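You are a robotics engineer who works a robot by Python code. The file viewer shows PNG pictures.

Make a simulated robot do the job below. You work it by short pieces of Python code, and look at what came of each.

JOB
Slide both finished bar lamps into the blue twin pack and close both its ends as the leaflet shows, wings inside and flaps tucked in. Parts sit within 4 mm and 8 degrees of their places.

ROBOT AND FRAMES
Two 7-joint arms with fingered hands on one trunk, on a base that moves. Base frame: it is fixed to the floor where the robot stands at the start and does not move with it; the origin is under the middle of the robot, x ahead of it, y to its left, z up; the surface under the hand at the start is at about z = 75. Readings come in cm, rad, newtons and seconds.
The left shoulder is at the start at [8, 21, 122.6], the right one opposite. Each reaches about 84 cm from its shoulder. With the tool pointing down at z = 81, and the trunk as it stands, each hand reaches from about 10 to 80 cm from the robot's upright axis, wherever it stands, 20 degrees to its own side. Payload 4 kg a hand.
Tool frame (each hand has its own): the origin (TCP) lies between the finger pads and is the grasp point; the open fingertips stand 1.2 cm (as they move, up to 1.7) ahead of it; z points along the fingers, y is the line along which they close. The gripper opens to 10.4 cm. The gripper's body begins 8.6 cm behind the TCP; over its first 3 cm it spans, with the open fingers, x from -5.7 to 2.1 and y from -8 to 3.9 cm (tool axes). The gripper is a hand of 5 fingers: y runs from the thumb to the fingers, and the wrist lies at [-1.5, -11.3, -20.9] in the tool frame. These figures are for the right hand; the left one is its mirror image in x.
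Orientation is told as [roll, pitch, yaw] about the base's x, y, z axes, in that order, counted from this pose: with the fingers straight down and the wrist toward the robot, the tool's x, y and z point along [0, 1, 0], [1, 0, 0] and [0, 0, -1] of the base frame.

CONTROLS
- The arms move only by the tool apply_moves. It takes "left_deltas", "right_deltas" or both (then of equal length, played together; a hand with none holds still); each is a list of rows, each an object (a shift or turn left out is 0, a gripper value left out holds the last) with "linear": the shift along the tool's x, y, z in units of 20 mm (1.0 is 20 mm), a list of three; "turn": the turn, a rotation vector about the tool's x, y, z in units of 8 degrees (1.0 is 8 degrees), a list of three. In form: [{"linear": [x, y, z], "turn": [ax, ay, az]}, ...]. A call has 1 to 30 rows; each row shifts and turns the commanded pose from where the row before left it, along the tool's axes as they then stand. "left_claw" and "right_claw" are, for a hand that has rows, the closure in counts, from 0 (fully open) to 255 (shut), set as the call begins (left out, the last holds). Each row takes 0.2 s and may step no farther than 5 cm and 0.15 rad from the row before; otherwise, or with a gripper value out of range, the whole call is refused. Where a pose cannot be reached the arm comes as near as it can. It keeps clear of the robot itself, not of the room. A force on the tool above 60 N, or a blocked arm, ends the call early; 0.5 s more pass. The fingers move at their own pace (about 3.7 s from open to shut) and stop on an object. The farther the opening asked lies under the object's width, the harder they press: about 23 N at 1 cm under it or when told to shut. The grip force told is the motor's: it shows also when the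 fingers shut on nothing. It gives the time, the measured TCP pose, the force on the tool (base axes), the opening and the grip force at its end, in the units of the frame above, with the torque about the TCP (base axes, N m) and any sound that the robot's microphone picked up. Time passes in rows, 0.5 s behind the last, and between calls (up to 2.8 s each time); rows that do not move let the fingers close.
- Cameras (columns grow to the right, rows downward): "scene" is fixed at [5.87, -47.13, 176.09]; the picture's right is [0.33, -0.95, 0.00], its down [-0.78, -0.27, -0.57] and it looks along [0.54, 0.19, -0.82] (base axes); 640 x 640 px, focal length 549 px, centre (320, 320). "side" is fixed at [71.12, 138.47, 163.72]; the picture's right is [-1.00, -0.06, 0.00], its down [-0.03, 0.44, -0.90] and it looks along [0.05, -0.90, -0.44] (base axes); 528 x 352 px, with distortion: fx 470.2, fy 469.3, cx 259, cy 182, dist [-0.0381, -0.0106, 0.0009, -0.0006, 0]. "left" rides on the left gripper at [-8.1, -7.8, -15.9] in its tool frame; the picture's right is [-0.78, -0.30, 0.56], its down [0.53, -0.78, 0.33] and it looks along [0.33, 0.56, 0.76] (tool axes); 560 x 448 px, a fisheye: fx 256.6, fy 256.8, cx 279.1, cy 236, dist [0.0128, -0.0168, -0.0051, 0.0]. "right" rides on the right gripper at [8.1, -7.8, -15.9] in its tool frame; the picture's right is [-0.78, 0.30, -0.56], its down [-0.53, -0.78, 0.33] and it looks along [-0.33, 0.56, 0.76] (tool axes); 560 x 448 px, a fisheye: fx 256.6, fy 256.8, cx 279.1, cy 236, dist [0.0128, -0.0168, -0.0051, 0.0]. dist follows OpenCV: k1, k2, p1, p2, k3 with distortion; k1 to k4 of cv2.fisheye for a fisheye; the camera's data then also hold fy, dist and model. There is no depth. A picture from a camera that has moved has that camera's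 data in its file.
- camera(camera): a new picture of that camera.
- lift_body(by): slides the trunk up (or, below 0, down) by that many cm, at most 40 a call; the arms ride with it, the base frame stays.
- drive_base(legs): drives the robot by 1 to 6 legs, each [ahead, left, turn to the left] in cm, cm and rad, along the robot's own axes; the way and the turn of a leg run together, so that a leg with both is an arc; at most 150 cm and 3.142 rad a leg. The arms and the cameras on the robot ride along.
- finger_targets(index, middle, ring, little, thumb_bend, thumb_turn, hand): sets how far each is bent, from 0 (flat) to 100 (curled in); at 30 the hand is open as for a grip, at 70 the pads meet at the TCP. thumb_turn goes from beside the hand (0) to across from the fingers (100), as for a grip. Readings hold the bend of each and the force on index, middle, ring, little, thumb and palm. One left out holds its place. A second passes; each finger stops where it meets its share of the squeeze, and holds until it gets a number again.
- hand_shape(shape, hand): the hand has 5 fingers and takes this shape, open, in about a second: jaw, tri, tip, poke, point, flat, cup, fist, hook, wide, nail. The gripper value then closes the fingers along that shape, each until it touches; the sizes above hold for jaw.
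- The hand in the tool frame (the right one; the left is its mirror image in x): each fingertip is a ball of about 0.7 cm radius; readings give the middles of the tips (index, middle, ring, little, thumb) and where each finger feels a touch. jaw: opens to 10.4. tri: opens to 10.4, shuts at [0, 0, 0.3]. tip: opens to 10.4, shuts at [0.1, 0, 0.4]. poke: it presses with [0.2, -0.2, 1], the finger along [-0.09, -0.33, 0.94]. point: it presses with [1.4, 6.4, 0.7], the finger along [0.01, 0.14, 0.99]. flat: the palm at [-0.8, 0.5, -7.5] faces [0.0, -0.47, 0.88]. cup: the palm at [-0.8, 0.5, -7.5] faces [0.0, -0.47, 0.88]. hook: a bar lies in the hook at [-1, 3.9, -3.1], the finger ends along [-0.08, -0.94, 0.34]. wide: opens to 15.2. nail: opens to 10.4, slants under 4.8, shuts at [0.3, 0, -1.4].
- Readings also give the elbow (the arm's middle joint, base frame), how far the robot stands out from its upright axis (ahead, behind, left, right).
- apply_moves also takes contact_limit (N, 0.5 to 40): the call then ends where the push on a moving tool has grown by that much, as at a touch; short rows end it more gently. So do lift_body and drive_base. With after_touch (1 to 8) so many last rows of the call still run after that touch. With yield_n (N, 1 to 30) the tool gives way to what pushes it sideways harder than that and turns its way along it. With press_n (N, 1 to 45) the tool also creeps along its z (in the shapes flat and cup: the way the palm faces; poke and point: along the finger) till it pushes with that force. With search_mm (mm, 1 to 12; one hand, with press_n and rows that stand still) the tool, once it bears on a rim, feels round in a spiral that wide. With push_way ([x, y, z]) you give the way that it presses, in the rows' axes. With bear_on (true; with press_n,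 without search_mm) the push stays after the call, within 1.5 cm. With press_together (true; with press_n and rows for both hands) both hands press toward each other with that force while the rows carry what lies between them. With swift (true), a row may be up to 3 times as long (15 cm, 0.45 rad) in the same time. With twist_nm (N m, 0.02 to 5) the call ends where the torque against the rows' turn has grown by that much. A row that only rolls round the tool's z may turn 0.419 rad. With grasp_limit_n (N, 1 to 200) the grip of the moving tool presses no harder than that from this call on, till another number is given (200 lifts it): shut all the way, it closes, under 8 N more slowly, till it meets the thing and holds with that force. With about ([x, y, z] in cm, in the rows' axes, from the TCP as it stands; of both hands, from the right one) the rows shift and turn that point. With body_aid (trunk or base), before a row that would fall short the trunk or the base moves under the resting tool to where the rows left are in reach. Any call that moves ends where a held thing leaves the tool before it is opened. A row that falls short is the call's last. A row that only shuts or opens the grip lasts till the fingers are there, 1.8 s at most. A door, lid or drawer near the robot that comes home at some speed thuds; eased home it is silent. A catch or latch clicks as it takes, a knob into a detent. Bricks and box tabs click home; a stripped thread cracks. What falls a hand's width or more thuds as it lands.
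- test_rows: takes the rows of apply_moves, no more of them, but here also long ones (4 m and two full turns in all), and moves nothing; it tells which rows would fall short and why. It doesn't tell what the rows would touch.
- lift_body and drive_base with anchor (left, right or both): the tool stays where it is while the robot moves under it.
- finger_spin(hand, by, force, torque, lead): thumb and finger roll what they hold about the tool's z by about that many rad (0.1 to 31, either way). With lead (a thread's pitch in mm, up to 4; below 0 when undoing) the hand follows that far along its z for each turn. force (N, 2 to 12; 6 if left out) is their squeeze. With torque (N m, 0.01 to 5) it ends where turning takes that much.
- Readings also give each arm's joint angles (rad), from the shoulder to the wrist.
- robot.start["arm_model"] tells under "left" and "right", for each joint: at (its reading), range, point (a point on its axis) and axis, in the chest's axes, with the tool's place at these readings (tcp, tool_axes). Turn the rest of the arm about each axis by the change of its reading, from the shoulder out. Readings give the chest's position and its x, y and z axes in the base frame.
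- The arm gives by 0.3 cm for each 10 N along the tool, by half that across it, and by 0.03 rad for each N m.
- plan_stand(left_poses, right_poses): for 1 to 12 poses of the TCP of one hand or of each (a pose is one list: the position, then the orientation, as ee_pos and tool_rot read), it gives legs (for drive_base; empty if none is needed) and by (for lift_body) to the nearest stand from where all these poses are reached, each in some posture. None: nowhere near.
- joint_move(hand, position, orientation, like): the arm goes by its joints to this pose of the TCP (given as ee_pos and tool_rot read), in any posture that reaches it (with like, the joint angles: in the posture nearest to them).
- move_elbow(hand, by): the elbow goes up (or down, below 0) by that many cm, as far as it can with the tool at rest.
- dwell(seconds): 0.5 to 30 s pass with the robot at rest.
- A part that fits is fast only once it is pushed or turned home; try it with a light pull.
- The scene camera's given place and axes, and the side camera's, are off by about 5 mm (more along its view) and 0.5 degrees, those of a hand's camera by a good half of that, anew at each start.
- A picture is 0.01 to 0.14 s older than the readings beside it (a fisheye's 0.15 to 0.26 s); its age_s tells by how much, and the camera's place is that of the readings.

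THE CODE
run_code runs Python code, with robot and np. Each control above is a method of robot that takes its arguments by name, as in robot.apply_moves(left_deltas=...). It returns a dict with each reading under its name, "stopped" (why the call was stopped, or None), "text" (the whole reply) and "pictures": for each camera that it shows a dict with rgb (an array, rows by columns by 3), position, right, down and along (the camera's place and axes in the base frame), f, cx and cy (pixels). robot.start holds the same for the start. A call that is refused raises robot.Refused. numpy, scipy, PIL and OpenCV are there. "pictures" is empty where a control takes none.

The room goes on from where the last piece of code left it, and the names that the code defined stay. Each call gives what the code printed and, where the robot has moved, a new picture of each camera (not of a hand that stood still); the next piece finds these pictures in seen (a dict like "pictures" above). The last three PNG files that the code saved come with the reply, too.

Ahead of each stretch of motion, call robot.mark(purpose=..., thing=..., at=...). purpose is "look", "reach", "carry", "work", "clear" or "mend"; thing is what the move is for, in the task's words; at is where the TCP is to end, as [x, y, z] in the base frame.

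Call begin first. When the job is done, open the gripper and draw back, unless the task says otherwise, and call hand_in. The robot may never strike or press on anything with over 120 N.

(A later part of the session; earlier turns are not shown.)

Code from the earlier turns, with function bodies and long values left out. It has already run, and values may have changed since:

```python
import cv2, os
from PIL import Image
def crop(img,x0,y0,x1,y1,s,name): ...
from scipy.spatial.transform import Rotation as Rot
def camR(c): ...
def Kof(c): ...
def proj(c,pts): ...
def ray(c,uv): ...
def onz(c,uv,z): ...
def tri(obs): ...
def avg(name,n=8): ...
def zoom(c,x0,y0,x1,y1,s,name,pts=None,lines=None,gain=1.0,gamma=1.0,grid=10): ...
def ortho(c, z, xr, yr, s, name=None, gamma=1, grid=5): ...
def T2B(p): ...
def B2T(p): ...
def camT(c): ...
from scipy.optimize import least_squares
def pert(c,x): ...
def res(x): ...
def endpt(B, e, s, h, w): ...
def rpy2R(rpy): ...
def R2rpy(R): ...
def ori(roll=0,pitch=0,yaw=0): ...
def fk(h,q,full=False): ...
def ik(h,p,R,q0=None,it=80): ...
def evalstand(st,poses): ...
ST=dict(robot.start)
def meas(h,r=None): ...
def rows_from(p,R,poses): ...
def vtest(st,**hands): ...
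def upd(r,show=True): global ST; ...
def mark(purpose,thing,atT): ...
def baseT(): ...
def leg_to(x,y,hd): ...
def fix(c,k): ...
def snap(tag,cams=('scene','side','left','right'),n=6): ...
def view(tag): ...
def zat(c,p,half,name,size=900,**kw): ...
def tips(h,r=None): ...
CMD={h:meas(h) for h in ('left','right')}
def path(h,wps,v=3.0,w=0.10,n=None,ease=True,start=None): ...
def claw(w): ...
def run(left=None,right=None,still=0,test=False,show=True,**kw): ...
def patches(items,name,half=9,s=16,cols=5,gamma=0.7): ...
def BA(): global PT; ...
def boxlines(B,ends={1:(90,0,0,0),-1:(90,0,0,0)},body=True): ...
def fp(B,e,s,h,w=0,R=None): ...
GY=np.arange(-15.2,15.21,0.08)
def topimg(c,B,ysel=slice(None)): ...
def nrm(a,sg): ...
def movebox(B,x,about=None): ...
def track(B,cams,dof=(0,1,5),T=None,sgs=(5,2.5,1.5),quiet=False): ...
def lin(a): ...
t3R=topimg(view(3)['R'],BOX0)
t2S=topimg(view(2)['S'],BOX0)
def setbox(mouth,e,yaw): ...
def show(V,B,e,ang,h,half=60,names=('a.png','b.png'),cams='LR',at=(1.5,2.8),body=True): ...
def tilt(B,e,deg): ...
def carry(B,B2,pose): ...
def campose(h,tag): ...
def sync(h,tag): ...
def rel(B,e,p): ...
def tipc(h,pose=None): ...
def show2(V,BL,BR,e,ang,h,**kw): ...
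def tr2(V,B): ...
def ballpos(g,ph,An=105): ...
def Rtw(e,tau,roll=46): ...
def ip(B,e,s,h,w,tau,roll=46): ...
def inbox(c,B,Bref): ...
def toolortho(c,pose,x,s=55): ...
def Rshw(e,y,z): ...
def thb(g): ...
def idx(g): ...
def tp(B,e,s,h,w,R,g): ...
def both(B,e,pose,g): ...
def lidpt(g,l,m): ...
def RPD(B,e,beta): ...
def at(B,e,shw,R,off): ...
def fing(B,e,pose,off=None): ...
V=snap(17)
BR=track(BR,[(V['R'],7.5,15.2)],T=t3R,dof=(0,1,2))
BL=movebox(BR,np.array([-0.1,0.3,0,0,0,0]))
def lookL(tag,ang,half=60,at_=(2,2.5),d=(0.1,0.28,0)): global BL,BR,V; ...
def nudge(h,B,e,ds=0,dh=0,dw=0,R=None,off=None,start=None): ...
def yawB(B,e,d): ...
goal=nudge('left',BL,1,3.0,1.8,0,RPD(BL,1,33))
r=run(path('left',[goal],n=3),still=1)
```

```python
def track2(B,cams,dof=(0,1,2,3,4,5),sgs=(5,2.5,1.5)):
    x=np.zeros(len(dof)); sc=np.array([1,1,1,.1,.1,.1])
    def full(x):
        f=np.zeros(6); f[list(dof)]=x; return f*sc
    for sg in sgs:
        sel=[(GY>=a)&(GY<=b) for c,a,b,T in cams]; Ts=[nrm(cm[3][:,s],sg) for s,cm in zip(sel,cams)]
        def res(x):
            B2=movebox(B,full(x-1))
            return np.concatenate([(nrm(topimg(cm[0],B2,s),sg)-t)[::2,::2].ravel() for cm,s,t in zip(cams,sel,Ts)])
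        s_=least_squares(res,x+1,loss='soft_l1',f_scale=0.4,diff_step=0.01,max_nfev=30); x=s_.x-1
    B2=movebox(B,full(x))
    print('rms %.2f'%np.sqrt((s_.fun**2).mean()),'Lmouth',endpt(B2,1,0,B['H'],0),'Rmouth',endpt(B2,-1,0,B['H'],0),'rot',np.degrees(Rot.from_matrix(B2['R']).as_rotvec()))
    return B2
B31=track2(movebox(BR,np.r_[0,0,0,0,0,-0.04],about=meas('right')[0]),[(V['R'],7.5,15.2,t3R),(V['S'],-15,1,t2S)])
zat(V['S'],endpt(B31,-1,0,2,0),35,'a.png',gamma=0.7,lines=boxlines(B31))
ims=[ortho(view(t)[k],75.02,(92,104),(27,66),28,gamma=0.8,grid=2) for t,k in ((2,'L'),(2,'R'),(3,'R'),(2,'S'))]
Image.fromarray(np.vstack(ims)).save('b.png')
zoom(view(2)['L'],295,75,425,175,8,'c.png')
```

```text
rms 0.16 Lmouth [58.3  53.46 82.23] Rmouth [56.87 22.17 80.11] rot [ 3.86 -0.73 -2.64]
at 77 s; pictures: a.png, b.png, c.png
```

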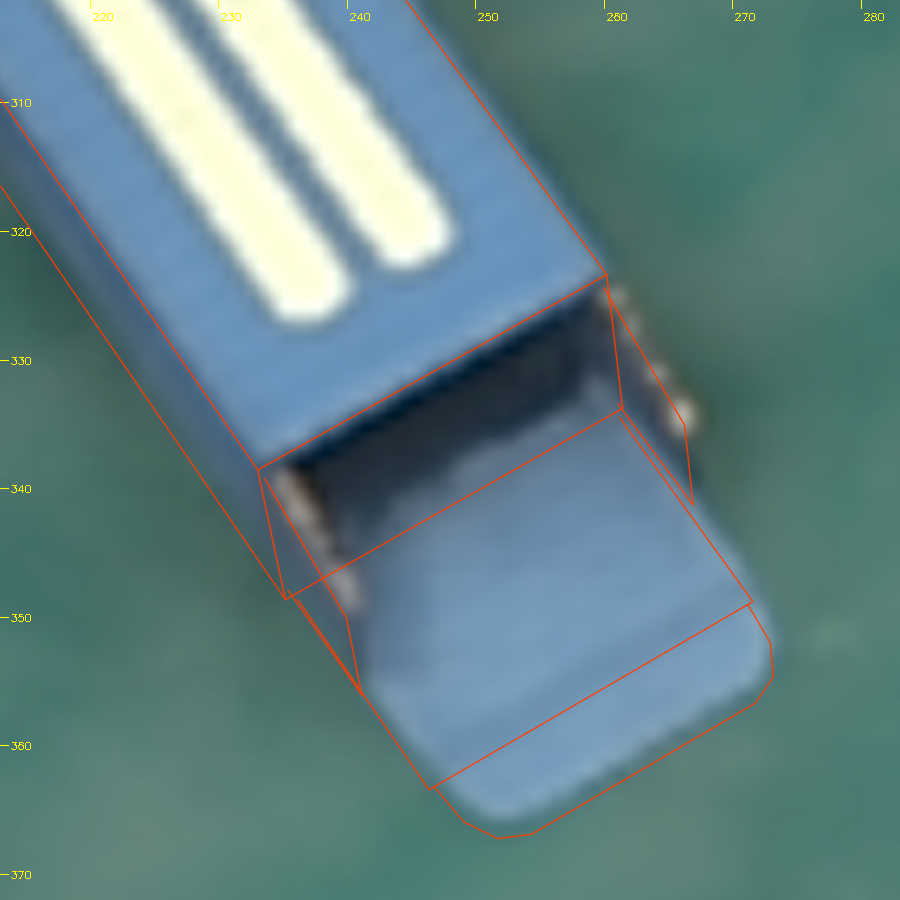

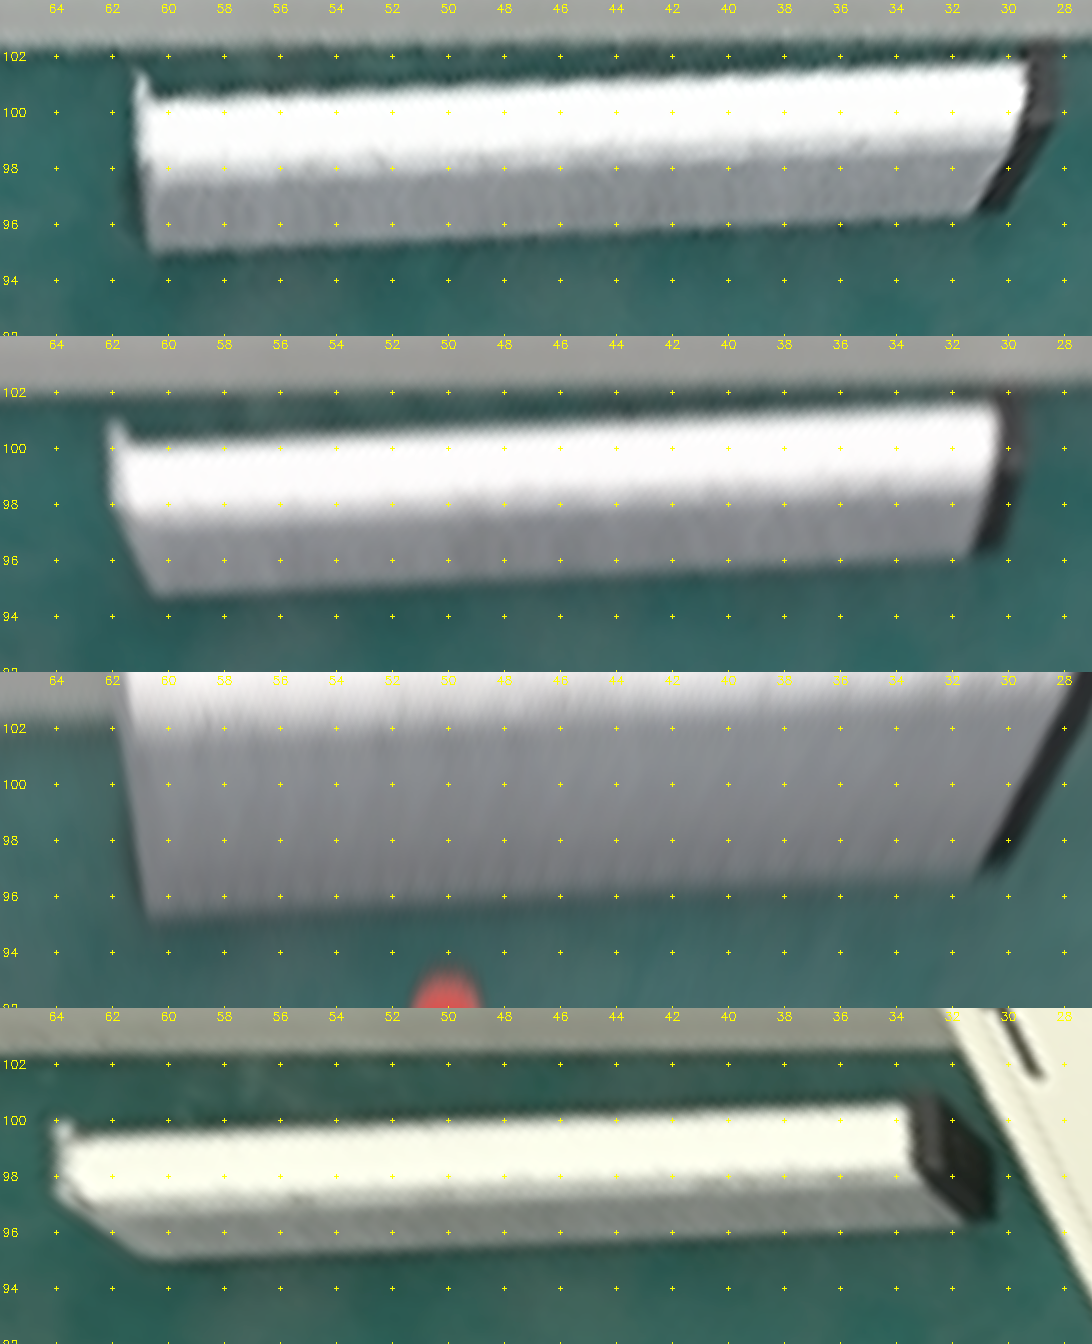

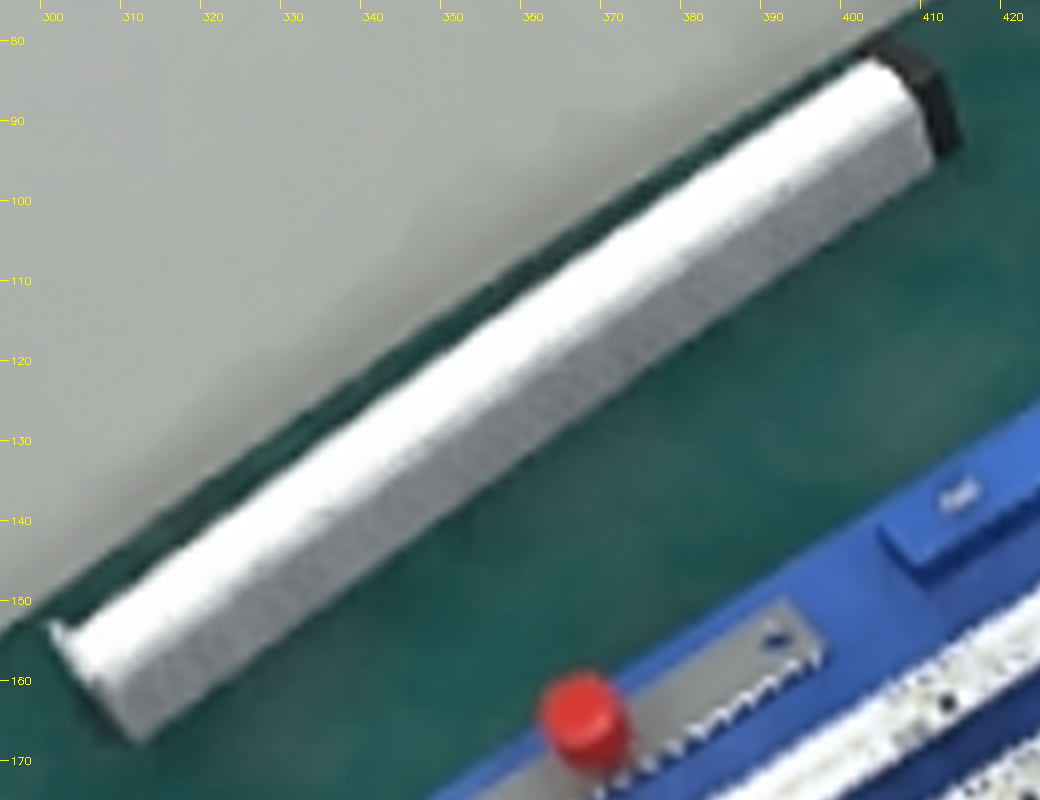

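```python
CMD['left']=campose('left',31); CMD['right']=campose('right',31)
Bn=movebox(B31,np.r_[0,0,0,np.radians([0.6,0.4,0])],about=CMD['right'][0])
BOX=setbox((59.0,54.1),1,0.0); BOX['hinge']=[0.15,0.08]; BOX['lid']=4.22
goalR=carry(Bn,BOX,CMD['right']); print(goalR[0],np.degrees(R2rpy(goalR[1])))
mark('carry','blue twin pack',goalR[0])
r=upd(robot.hand_shape(shape='jaw',hand='left'),False); print(ST['left_bend'],r['t'])
pl=path('left',[((60,64,90),ori(0,-32,-62)),((68,78,91),ori(0,-3,2))],w=0.125)
pr=path('right',[goalR],n=7)
r=run(pl,pr)
print(ST['left_bend'],ST['left_joint angles'],r.get('right_mean force'))
V=snap(32); B32=track2(BOX,[(V['R'],7.5,15.2,t3R),(V['S'],-15,1,t2S)])
```

```text
[59.44 46.13 77.36] [0.77 0.53 2.75]
[31.0, 35.0, 35.0, 40.0, 33.0, 97.0] 77.6
t 81.5 stopped: None ['right_touch: [[0.58, 2.81, 0.46], [-0.92, 2.81, 0.39], [-2.79, 2.73, -0.06], -, [0.08, -3.62, 0.31]]']
  left [68.21 78.06 91.13] [-0.23 -3.21  1.66] F [ 0.39  0.14 -0.7 ] M [ 0.    0.01 -0.01] w 10.39 g 0.1 [0.1, 0.0, 0.0, 0.0, 0.1, 0.1]
  right [59.58 46.44 77.58] [0.63 0.29 2.98] F [ 0.06  0.64 -0.2 ] M [-0.04 -0.04  0.04] w 5.79 g 12.2 [6.5, 3.4, 1.7, 0.0, 11.6, 0.1]
  dev left [0.21 0.06 0.13] [-0.22 -0.22 -0.35]
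  dev right [0.14 0.31 0.22] [-0.13 -0.25  0.23]
[30.0, 30.0, 30.0, 30.0, 33.0, 97.0] [0.073, 0.328, 0.264, 1.826, 0.133, -1.471, -0.298] None
rms 0.12 Lmouth [58.7  54.05 79.46] Rmouth [59.73 22.67 79.68] rot [-0.39 -0.77  1.89]
at 81 s; pictures: scene, right, left, side
```

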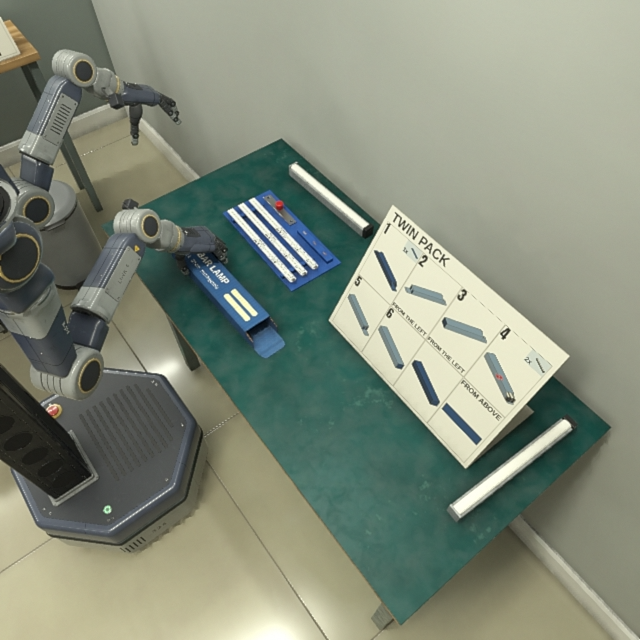

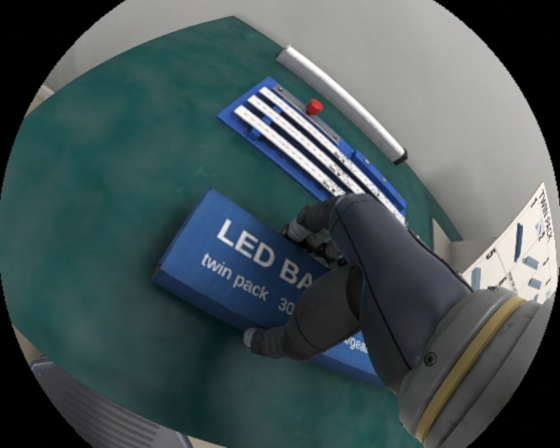

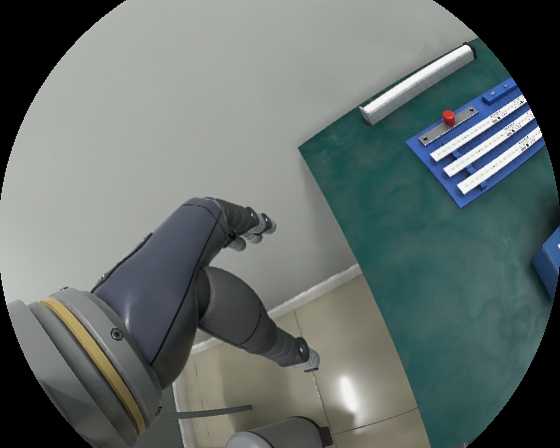

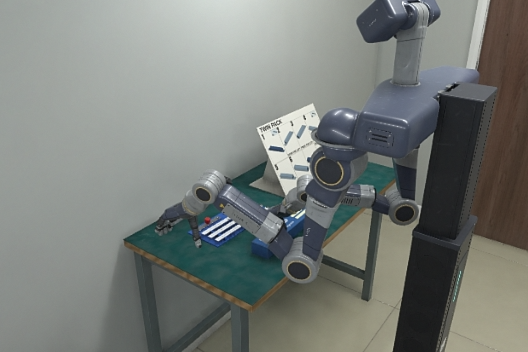

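```python
BOX=track2(BOX,[(V['R'],7.5,15.2,t3R),(V['S'],-15,1,t2S)],dof=(0,1,5))
def vtest(st,**hands):
    x,y,hd,z=st; bp,bh=baseT(); Rb=Rot.from_euler('z',bh-np.radians(hd)).as_matrix(); kw={}
    for h,ps in hands.items():
        ps=[(Rb@(np.array(p,float)-[x,y,z-ST['chest position'][2]])+[*bp,0],Rb@R) for p,R in ps]
        kw[h+'_deltas']=rows_from(*meas(h),ps)
    r=robot.test_rows(**kw); print(st,r['text'].split('\n')[0])
LH=(endpt(BOX,-1,-12,2.4,0),ori(0,0,2))
for st in [(29,8,0,122.5),(27,5,0,122.5)]:
    L=[((96.9,43,85),ori(0,-3,2.6)),((96.9,43,76.7),ori(0,-3,2.6)),((96,43,85),ori(0,-3,2)),((66,38,85),ori()),((61,0,82),ori()),((61.5,0,77),ori()),((61.5,13,77),ori()),((60,15,84),ori()),((59.3,35,84),ori()),LH]
    vtest(st,left=L,right=[((58,-20,86),ori(22))]*len(L))
    Rr=[((58,-20,86),ori(22)),((58,0,77.5),ori(22)),((58,22,77.5),ori(22)),((60,-15,86),ori(0,0,40)),((76,-32,84),ori(0,0,87)),((80,-30.7,76.7),ori(0,0,87)),((62,-30,80),ori(0,0,80)),((58.5,-5,78),ori()),((58.5,11,77),ori()),((58,-8,82),ori(22)),((55,22,77.5),ori(22)),((59.7,22,78),ori(46)),((59,20,81),RPD(tilt(BOX,-1,7),-1,55)),((59,21,84),RPD(tilt(BOX,-1,7),-1,27))]
    vtest(st,left=[LH]*len(Rr),right=Rr)
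```

```text
rms 0.15 Lmouth [58.69 54.06 79.5 ] Rmouth [59.79 22.68 79.5 ] rot [0. 0. 2.]
(29, 8, 0, 122.5) every row is in reach
(29, 8, 0, 122.5) right hand would fall short: row 9, 10, 11, 12, 13 (row 9: the arm would meet the robot's body; short by 15.7 cm and 0.0 rad; another posture of the arm reaches the last pose; with body_aid the robot looks for a place from which the rows are in reach)
(27, 5, 0, 122.5) every row is in reach
(27, 5, 0, 122.5) right hand would fall short: row 8, 9, 10, 11, 12, 13, 14 (row 8: the arm would meet the robot's body; short by 9.4 cm and 0.524 rad; another posture of the arm reaches the last pose; with body_aid the robot looks for a place from which the rows are in reach)
at 81 s; pictures: scene, side
```

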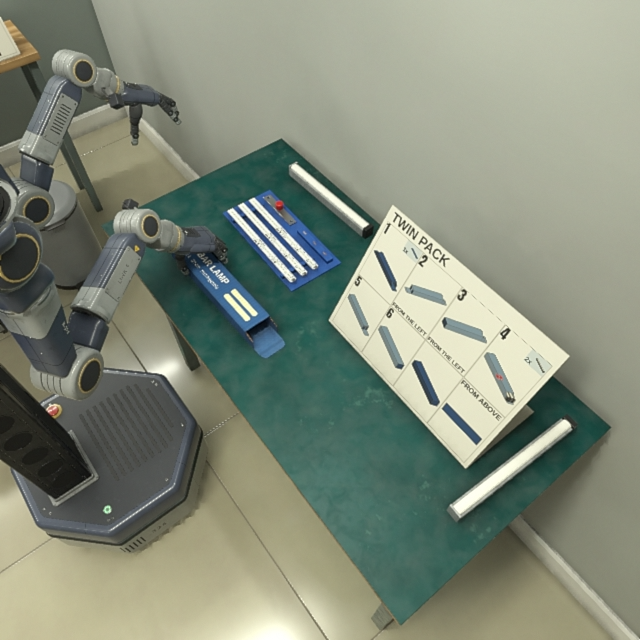

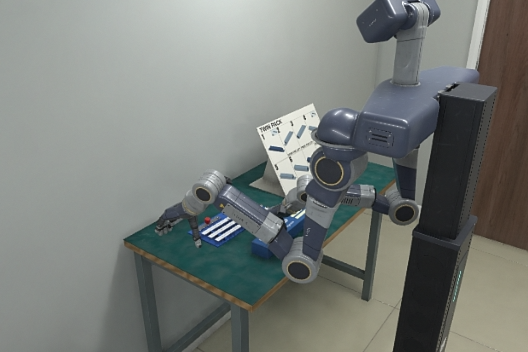

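```python
CMD['right']=campose('right',32); CMD['left']=campose('left',32)
p,R=CMD['right']
mark('clear','blue twin pack',(48,22,86))
pr=[(p,R)]*3+path('right',[(p+[0,-0.3,5],R,2.2),((54,36,86),ori(10,0,2)),((48,22,86),ori(22,0,2))],v=3.8)
r=run(None,pr,right_claw=claw(8.3))
mark('reach','bar lamp at the back',(79,36.5,91))
r=upd(robot.drive_base(legs=[leg_to(28.5,7,0)])); print(baseT())
```

```text
t 85.6 stopped: None []
  left [68.22 77.95 91.05] [-0.17 -3.27  1.6 ] F [ 0.56  0.97 -0.8 ] M [-0.01  0.03 -0.03] w 10.39 g 0.1 [0.0, 0.0, 0.1, 0.0, 0.0, 0.1]
  right [48.02 22.15 86.03] [22.12 -0.17  1.89] F [-0.91  0.48  0.6 ] M [ 0.02 -0.03 -0.02] w 8.32 g 0.0 [0.0, 0.0, 0.0, 0.0, 0.0, 0.0]
  dev right [0.02 0.15 0.03] [ 0.12 -0.17 -0.11]
t 88.4 stopped: None []
  left [79.37 35.73 91.1 ] [-0.17 -3.21  0.97] F [0.31 0.08 0.4 ] M [-0.01  0.02  0.03] w 10.39 g 0.0 [0.0, 0.0, 0.1, 0.0, 0.1, 0.0]
  right [ 58.48 -19.84  86.19] [21.94 -0.17  1.2 ] F [-1.25 -0.1  -0.2 ] M [0.01 0.01 0.  ] w 8.32 g 0.1 [0.0, 0.1, 0.1, 0.1, 0.0, 0.0]
(array([28.46,  6.75]), np.float64(0.00093997016610603))
at 88 s; pictures: scene, right, left, side
```

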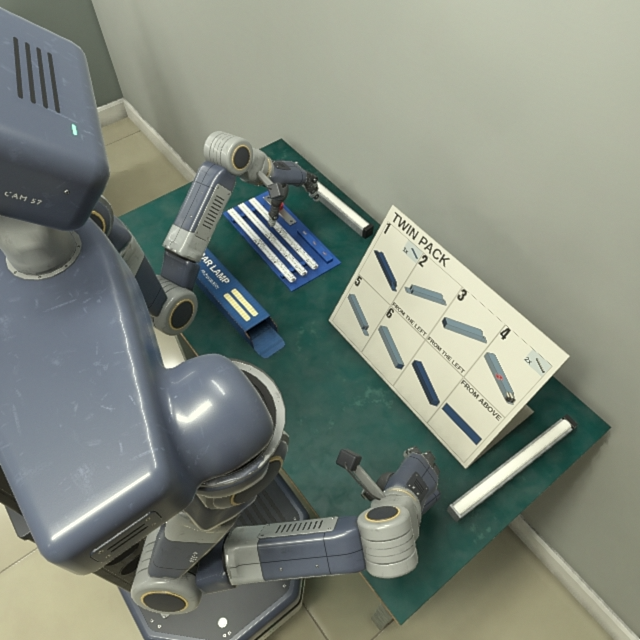

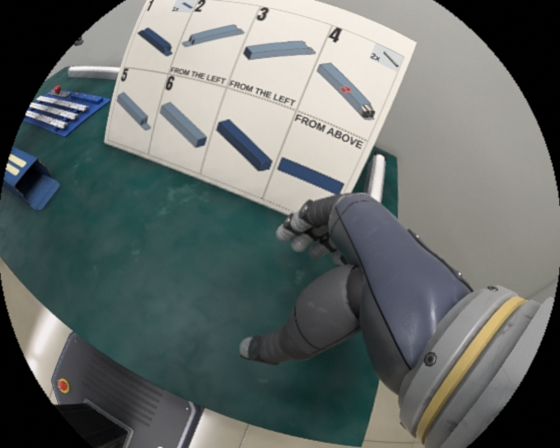

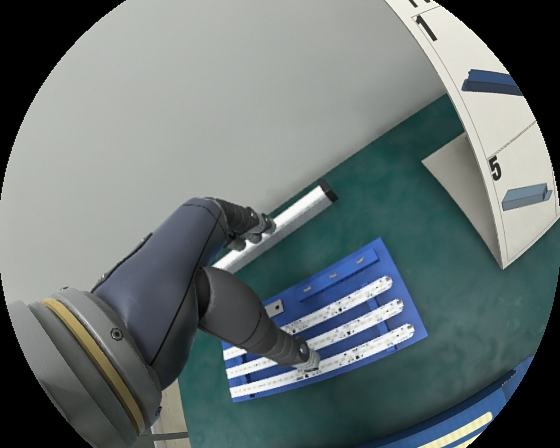

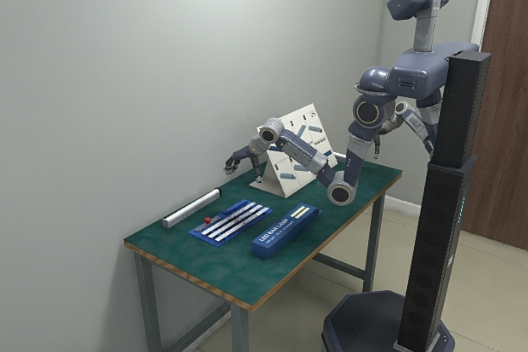

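```python
V=snap(33,n=3)
zoom(V['R'],300,35,410,135,8,'c.png',grid=0)
def lamp(c,yaw): return dict(c=np.array([c[0],c[1],75.02]),R=Rot.from_euler('z',np.radians(yaw)).as_matrix(),L=30.45,W=2.6,H=3.1)
def lamplines(Lm):
    W,H=Lm['W']/2,Lm['H']; Ls=[]
    for e,s in ((1,0),(-1,0),(-1,-1.0)): Ls.append([endpt(Lm,e,s,h,w) for h,w in [(0,-W),(H,-W),(H,W),(0,W),(0,-W)]])
    for h,w in [(0,-W),(0,W)]: Ls.append([endpt(Lm,1,0,h,w),endpt(Lm,-1,0,h,w)])
    return Ls
L1=lamp((96.97,45.55),2.6); L2=lamp((80.8,-30.75),87.1)
CMD['left']=meas('left'); CMD['right']=meas('right')
G1=L1['c']+L1['R']@[0,-2.5,1.75]; RG1=ori(0,-1,2.6)
mark('reach','bar lamp at the back',G1)
r=run(path('left',[((93,41.8,86),RG1),(G1+[-0.3,0,4.0],RG1)],n=10),still=1,left_claw=claw(5.0))
print(ST['left_joint angles'],ST['chest position'],ST['left_fingertips'])
V=snap(34)
zat(V['L'],L1['c']+[0,-9,1],110,'a.png',lines=lamplines(L1),pts=tips('left'))
zat(V['D'],L1['c']+[0,0,3],45,'b.png',lines=lamplines(L1),pts=tips('left'))
```

```text
t 90.8 stopped: None []
  left [96.77 42.97 80.61] [-0.06 -1.15  2.46] F [0.31 0.08 0.5 ] M [ 0.02 -0.01  0.01] w 5.01 g 0.0 [0.0, 0.0, 0.0, 0.0, 0.0, 0.0]
  right [ 58.44 -19.92  86.12] [21.94 -0.11  1.2 ] F [ 0.39 -0.22  0.4 ] M [ 0.   -0.02 -0.01] w 8.32 g 0.0 [0.0, 0.1, 0.0, 0.0, 0.0, 0.0]
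  dev left [-0.01 -0.09 -0.16] [-0.05 -0.15 -0.14]
[0.23, 0.846, 0.251, 0.682, 0.084, -0.895, -0.447] [27.7, -10.04, 122.46] [[-0.58, 3.21, 0.45], [1.06, 3.24, 0.32], [2.73, 3.33, 0.0], [4.16, 3.52, -1.26], [0.02, -3.27, 0.31]]
at 91 s; pictures: scene, left, side, c.png, a.png, b.png
```

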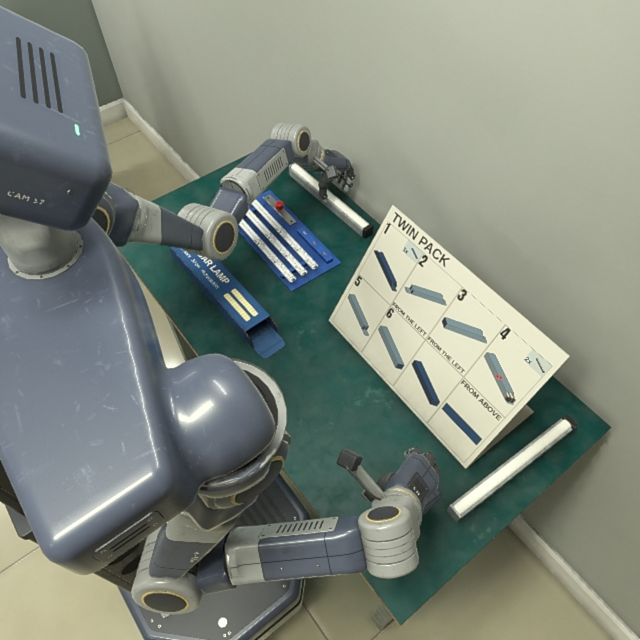

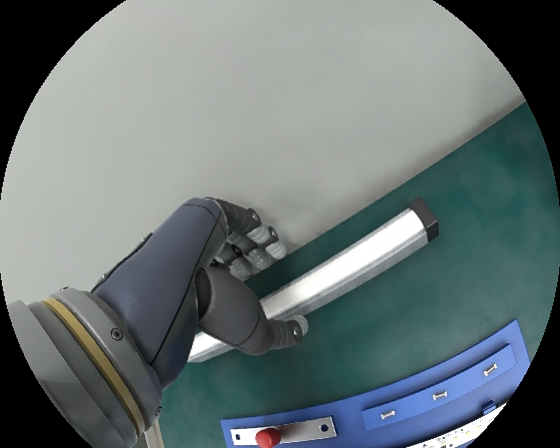

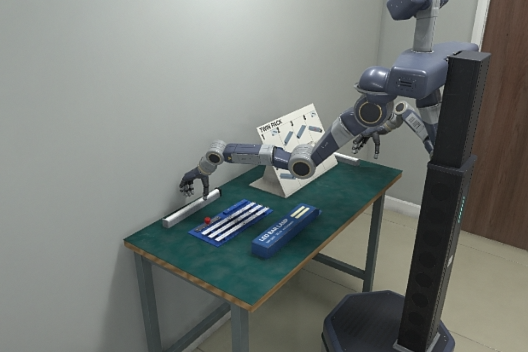

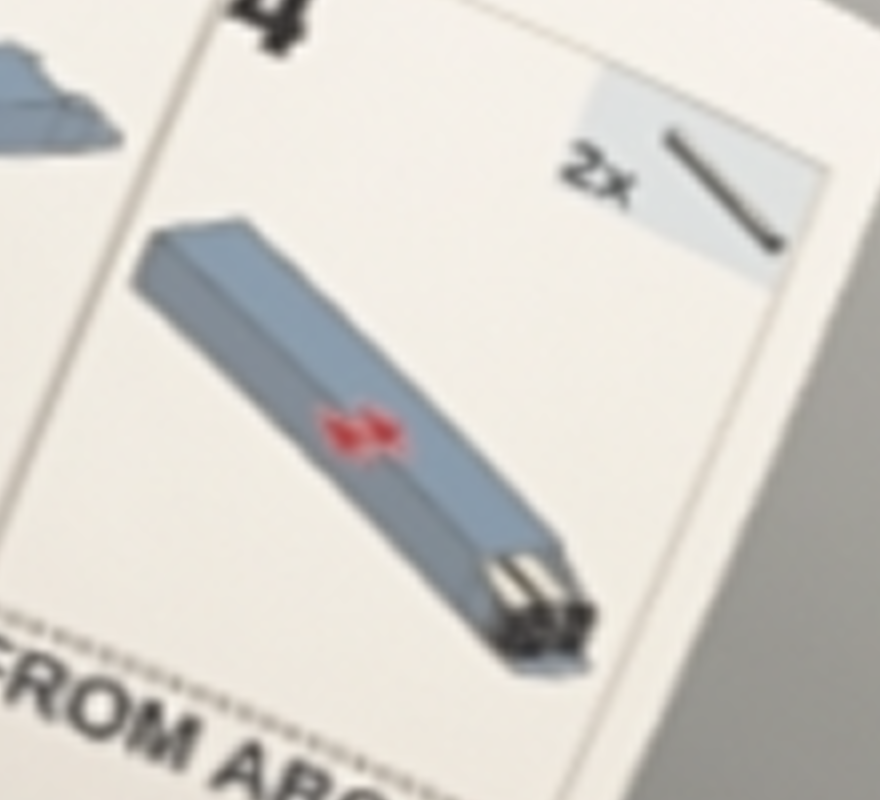

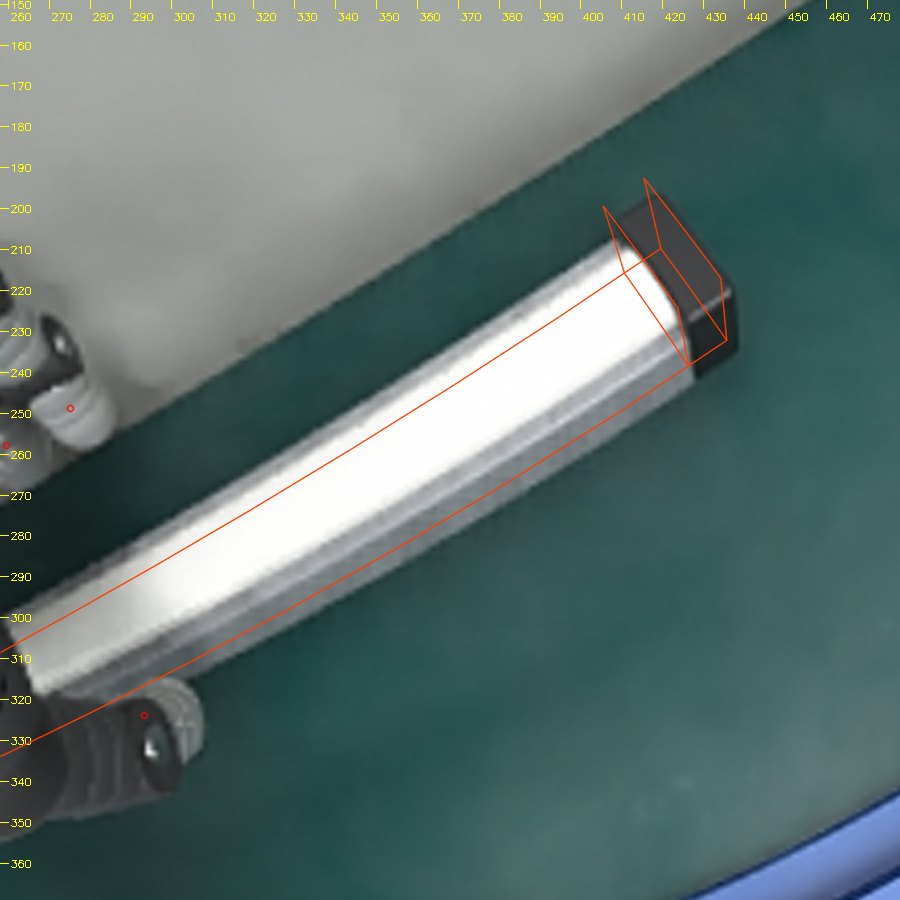

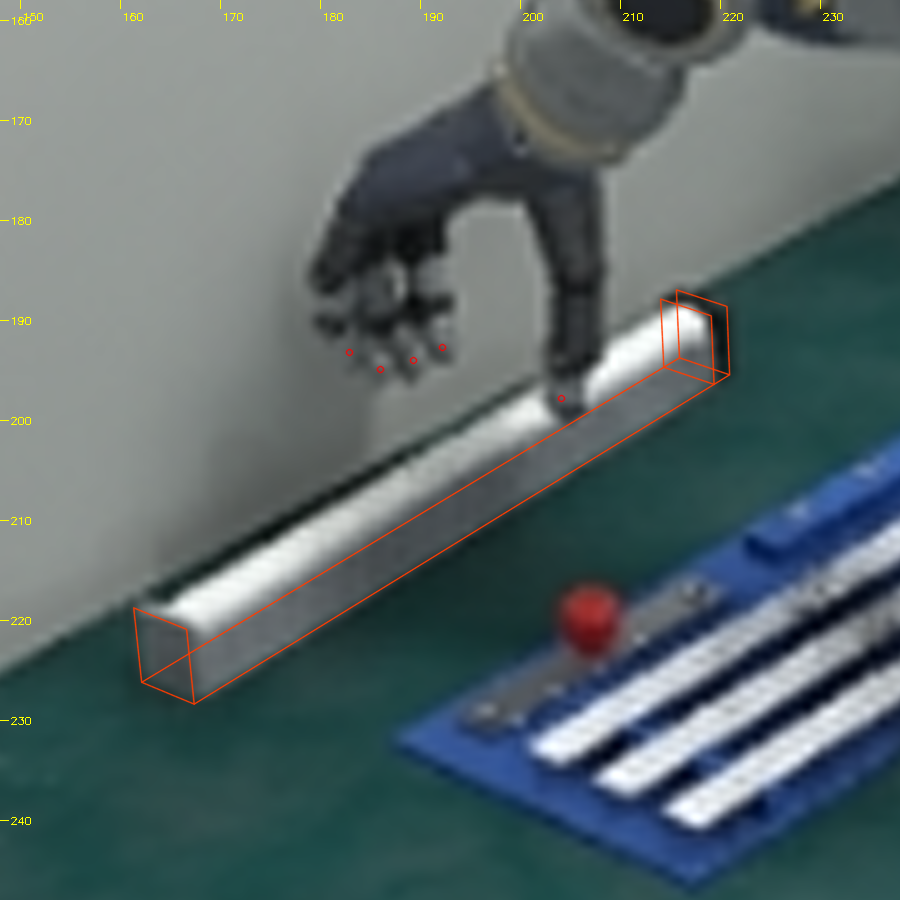

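```python
CMD['left']=campose('left',34); p,R=CMD['left']; print(p)
g=np.array([96.85,43.0,76.75])
r=run(path('left',[(g,ori(0,0,2.6))],n=4),show=False)
r=run([],still=6,left_claw=255,grasp_limit_n=15); print(r.get('left_touch'),r.get('left_mean force'))
V=snap(35,n=3)
mark('carry','bar lamp',(61.3,12,77.2))
assert 1.5<ST['left_gripper_width']<3
r=run(path('left',[(g+[-0.3,0,3],None),(g+[-3,0,7],ori(0,0,2.5))],n=4),still=2); print(r.get('left_mean force'))
V=snap(36)
L1g=lamp((96.55,45.45),2.6)
def moved(Lm,a,b):
    Rm=b[1]@a[1].T; return {**Lm,'c':b[0]+Rm@(Lm['c']-a[0]),'R':Rm@Lm['R']}
L1h=moved(L1g,campose('left',35),campose('left',36))
zat(V['L'],L1h['c']+[0,-9,1],120,'a.png',lines=lamplines(L1h))
zat(V['D'],L1h['c']+[0,0,3],40,'b.png',lines=lamplines(L1h))
zat(V['S'],L1h['c']+[0,0,3],60,'c.png',lines=lamplines(L1h))
```

```text
[96.64 42.84 80.57]
t 94.5 stopped: None ['left_touch: [[-0.51, 1.1, 0.36], [1.11, 1.12, 0.46], [2.76, 1.17, 0.06], [4.27, 0.73, -1.15], [-0.06, -1.62, 0.33]]']
  left [96.8  43.18 76.84] [-0.29 -0.06  2.29] F [ 1.19  0.19 -0.7 ] M [ 0.01 -0.   -0.11] w 1.91 g 14.2 [8.3, 3.4, 2.7, 0.7, 14.4, 0.1]
  right [ 58.45 -19.92  86.12] [21.94 -0.11  1.2 ] F [ 1.02 -0.28  0.1 ] M [-0.01 -0.01 -0.02] w 8.32 g 0.1 [0.0, 0.1, 0.0, 0.0, 0.0, 0.0]
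  dev left [-0.05  0.18  0.09] [-0.28 -0.07 -0.31]
[[-0.51, 1.1, 0.36], [1.11, 1.12, 0.46], [2.76, 1.17, 0.06], [4.27, 0.73, -1.15], [-0.06, -1.62, 0.33]] [0.36, -0.36, 0.25]
t 96.2 stopped: None ['left_touch: [[-0.59, 1.2, 0.43], [1.09, 1.13, 0.45], [2.75, 1.03, 0.15], -, [-0.04, -1.43, 0.26]]']
  left [93.83 43.11 83.87] [0.11 0.11 2.46] F [-0.61  0.2  -1.6 ] M [-0.07 -0.02  0.01] w 1.81 g 15.2 [9.2, 3.0, 2.4, 0.1, 14.6, 0.0]
  right [ 58.45 -19.91  86.13] [21.94 -0.11  1.2 ] F [ 0.17 -0.25  0.6 ] M [-0.   -0.05 -0.02] w 8.32 g 0.0 [0.1, 0.1, 0.0, 0.1, 0.0, 0.0]
  dev left [-0.02  0.11  0.12] [ 0.11  0.12 -0.04]
[-0.16, 0.05, -1.21]
at 96 s; pictures: scene, left, side, a.png, b.png, c.png
```

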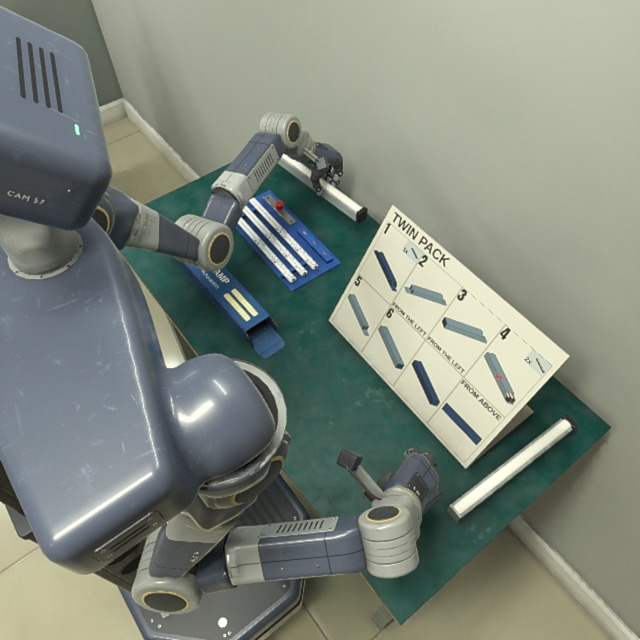

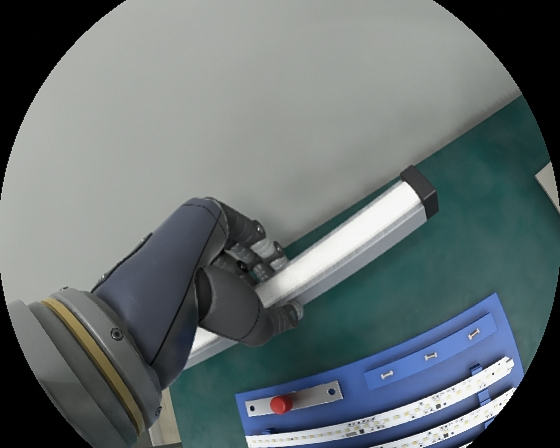

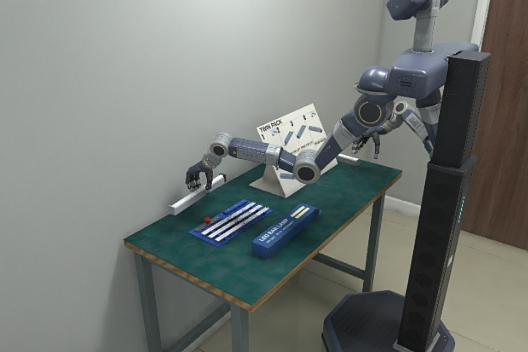

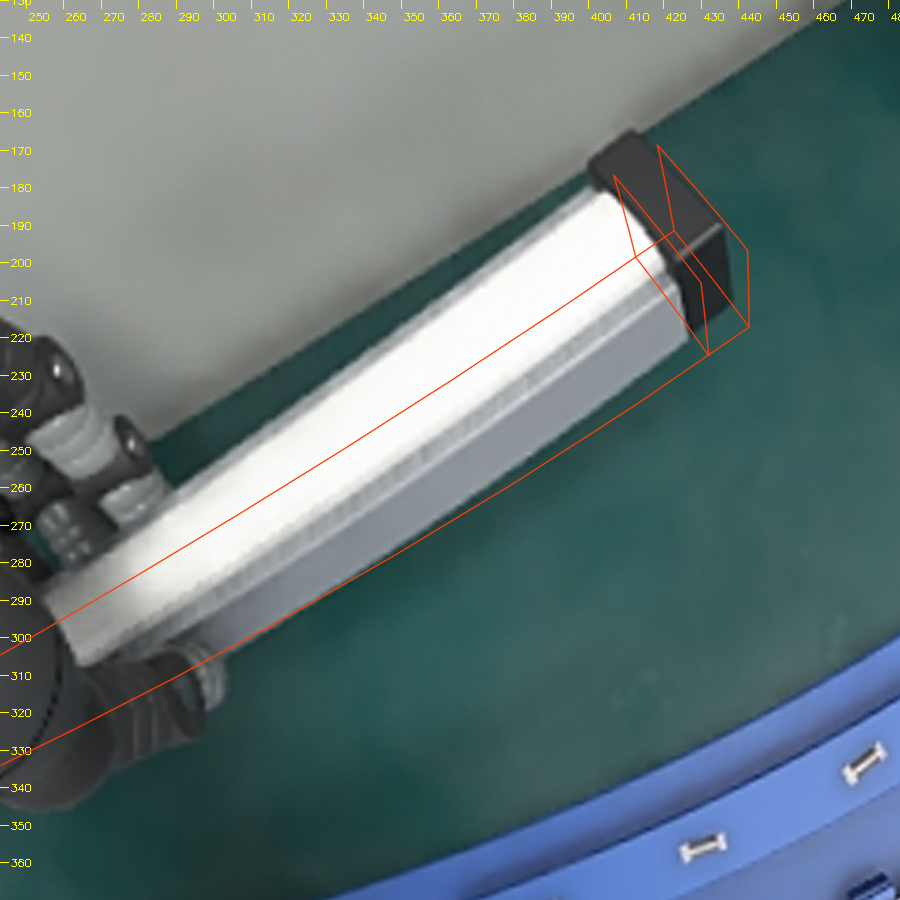

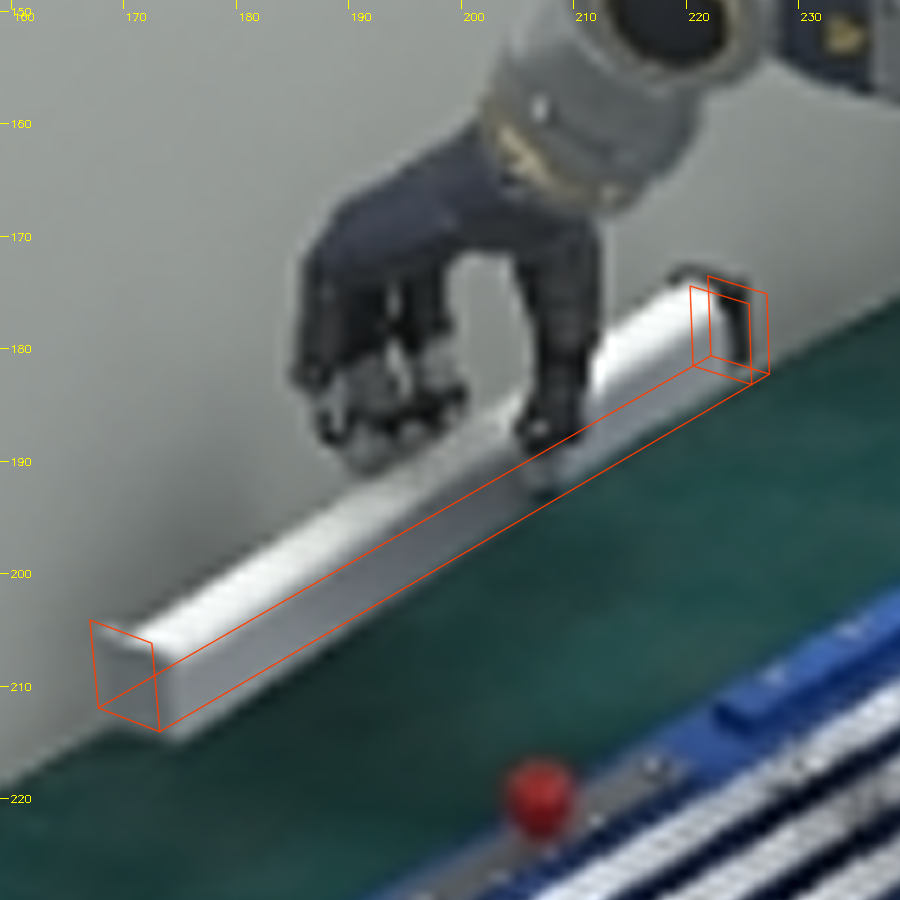

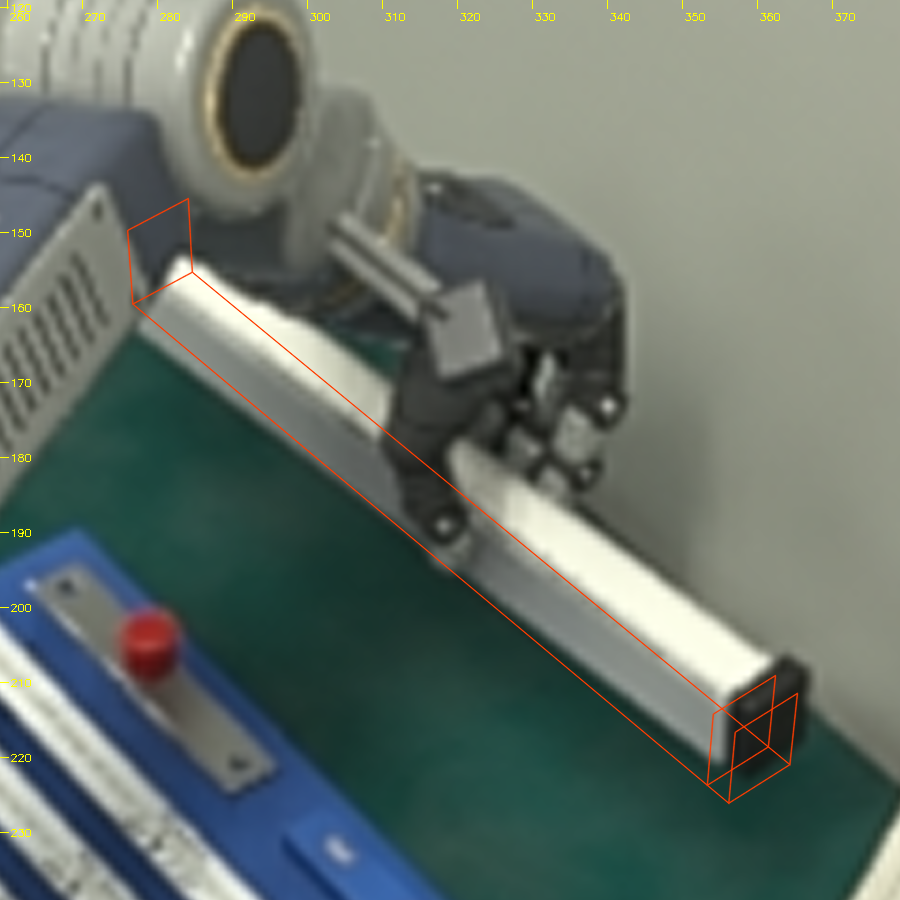

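```python
names=['upd','meas','campose','mark','ori','path','run','claw','leg_to','baseT','vtest','snap','view','proj','onz','tri','zoom','zat','ortho','patches','tips','setbox','endpt','rel','boxlines','movebox','tilt','carry','inbox','track','track2','show','show2','fp','Rtw','Rshw','RPD','at','tp','idx','thb','both','fing','nudge','yawB','lamp','lamplines','moved']
print(BOX); print(L1h); print(L2); print(CMD)
print(baseT())
```

```text
upd (r, show=True)
meas (h, r=None)
campose (h, tag)
mark (purpose, thing, atT)
ori (roll=0, pitch=0, yaw=0)
path (h, wps, v=3.0, w=0.1, n=None, ease=True, start=None)
claw (w)
leg_to (x, y, hd)
baseT ()
vtest (st, **hands)
snap (tag, cams=('scene', 'side', 'left', 'right'), n=6)
view (tag)
proj (c, pts)
onz (c, uv, z)
tri (obs)
zoom (c, x0, y0, x1, y1, s, name, pts=None, lines=None, gain=1.0, gamma=1.0, grid=10)
zat (c, p, half, name, size=900, **kw)
ortho (c, z, xr, yr, s, name=None, gamma=1, grid=5)
patches (items, name, half=9, s=16, cols=5, gamma=0.7)
tips (h, r=None)
setbox (mouth, e, yaw)
endpt (B, e, s, h, w)
rel (B, e, p)
boxlines (B, ends={1: (90, 0, 0, 0), -1: (90, 0, 0, 0)}, body=True)
movebox (B, x, about=None)
tilt (B, e, deg)
carry (B, B2, pose)
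inbox (c, B, Bref)
track (B, cams, dof=(0, 1, 5), T=None, sgs=(5, 2.5, 1.5), quiet=False)
track2 (B, cams, dof=(0, 1, 2, 3, 4, 5), sgs=(5, 2.5, 1.5))
show (V, B, e, ang, h, half=60, names=('a.png', 'b.png'), cams='LR', at=(1.5, 2.8), body=True)
show2 (V, BL, BR, e, ang, h, **kw)
fp (B, e, s, h, w=0, R=None)
Rtw (e, tau, roll=46)
Rshw (e, y, z)
RPD (B, e, beta)
at (B, e, shw, R, off)
tp (B, e, s, h, w, R, g)
idx (g)
thb (g)
both (B, e, pose, g)
fing (B, e, pose, off=None)
nudge (h, B, e, ds=0, dh=0, dw=0, R=None, off=None, start=None)
yawB (B, e, d)
lamp (c, yaw)
lamplines (Lm)
moved (Lm, a, b)
{'c': array([59.24, 38.37, 75.02]), 'R': array([[ 1.  , -0.03,  0.  ],
       [ 0.03,  1.  ,  0.  ],
       [ 0.  ,  0.  ,  1.  ]]), 'L': 31.4, 'W': 6.55, 'H': 4.48, 'lid': 4.22, 'tuck': 1.62, 'wing': 2.4, 'hinge': [0.15, 0.08]}
{'c': array([93.42, 45.37, 82.02]), 'R': array([[ 1.  , -0.05,  0.  ],
       [ 0.05,  1.  , -0.  ],
       [-0.  ,  0.  ,  1.  ]]), 'L': 30.45, 'W': 2.6, 'H': 3.1}
{'c': array([ 80.8 , -30.75,  75.02]), 'R': array([[ 0.05, -1.  ,  0.  ],
       [ 1.  ,  0.05,  0.  ],
       [ 0.  ,  0.  ,  1.  ]]), 'L': 30.45, 'W': 2.6, 'H': 3.1}
{'left': (array([93.85, 43.  , 83.75]), array([[-0.04,  1.  ,  0.  ],
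       [ 1.  ,  0.04,  0.  ],
       [-0.  , -0.  , -1.  ]])), 'right': (array([ 58.48, -19.84,  86.19]), array([[-0.02,  1.  , -0.01],
       [ 0.93,  0.02,  0.37],
       [ 0.37,  0.  , -0.93]]))}
(array([28.47,  6.73]), np.float64(0.00093997016610603))
at 96 s; pictures: none, as the robot has not moved
```

```python
V=view(36)
for k,nm in zip('SLR',('a.png','b.png','c.png')):
    im=V[k]['rgb']; Image.fromarray(cv2.resize(np.clip(im,0,255).astype(np.uint8),None,fx=1.6,fy=1.6,interpolation=cv2.INTER_CUBIC)).save(nm)
import os; print(os.getcwd(), sorted(os.listdir('.'))[:200])
```

```text
/workdir/runs/start0 ['.link', '.mark', '.new', '.shown', '_t.jpg', 'a.png', 'b.png', 'c.png', 'now.json', 'pics', 'printed.txt']
at 96 s; pictures: a.png, b.png, c.png
```

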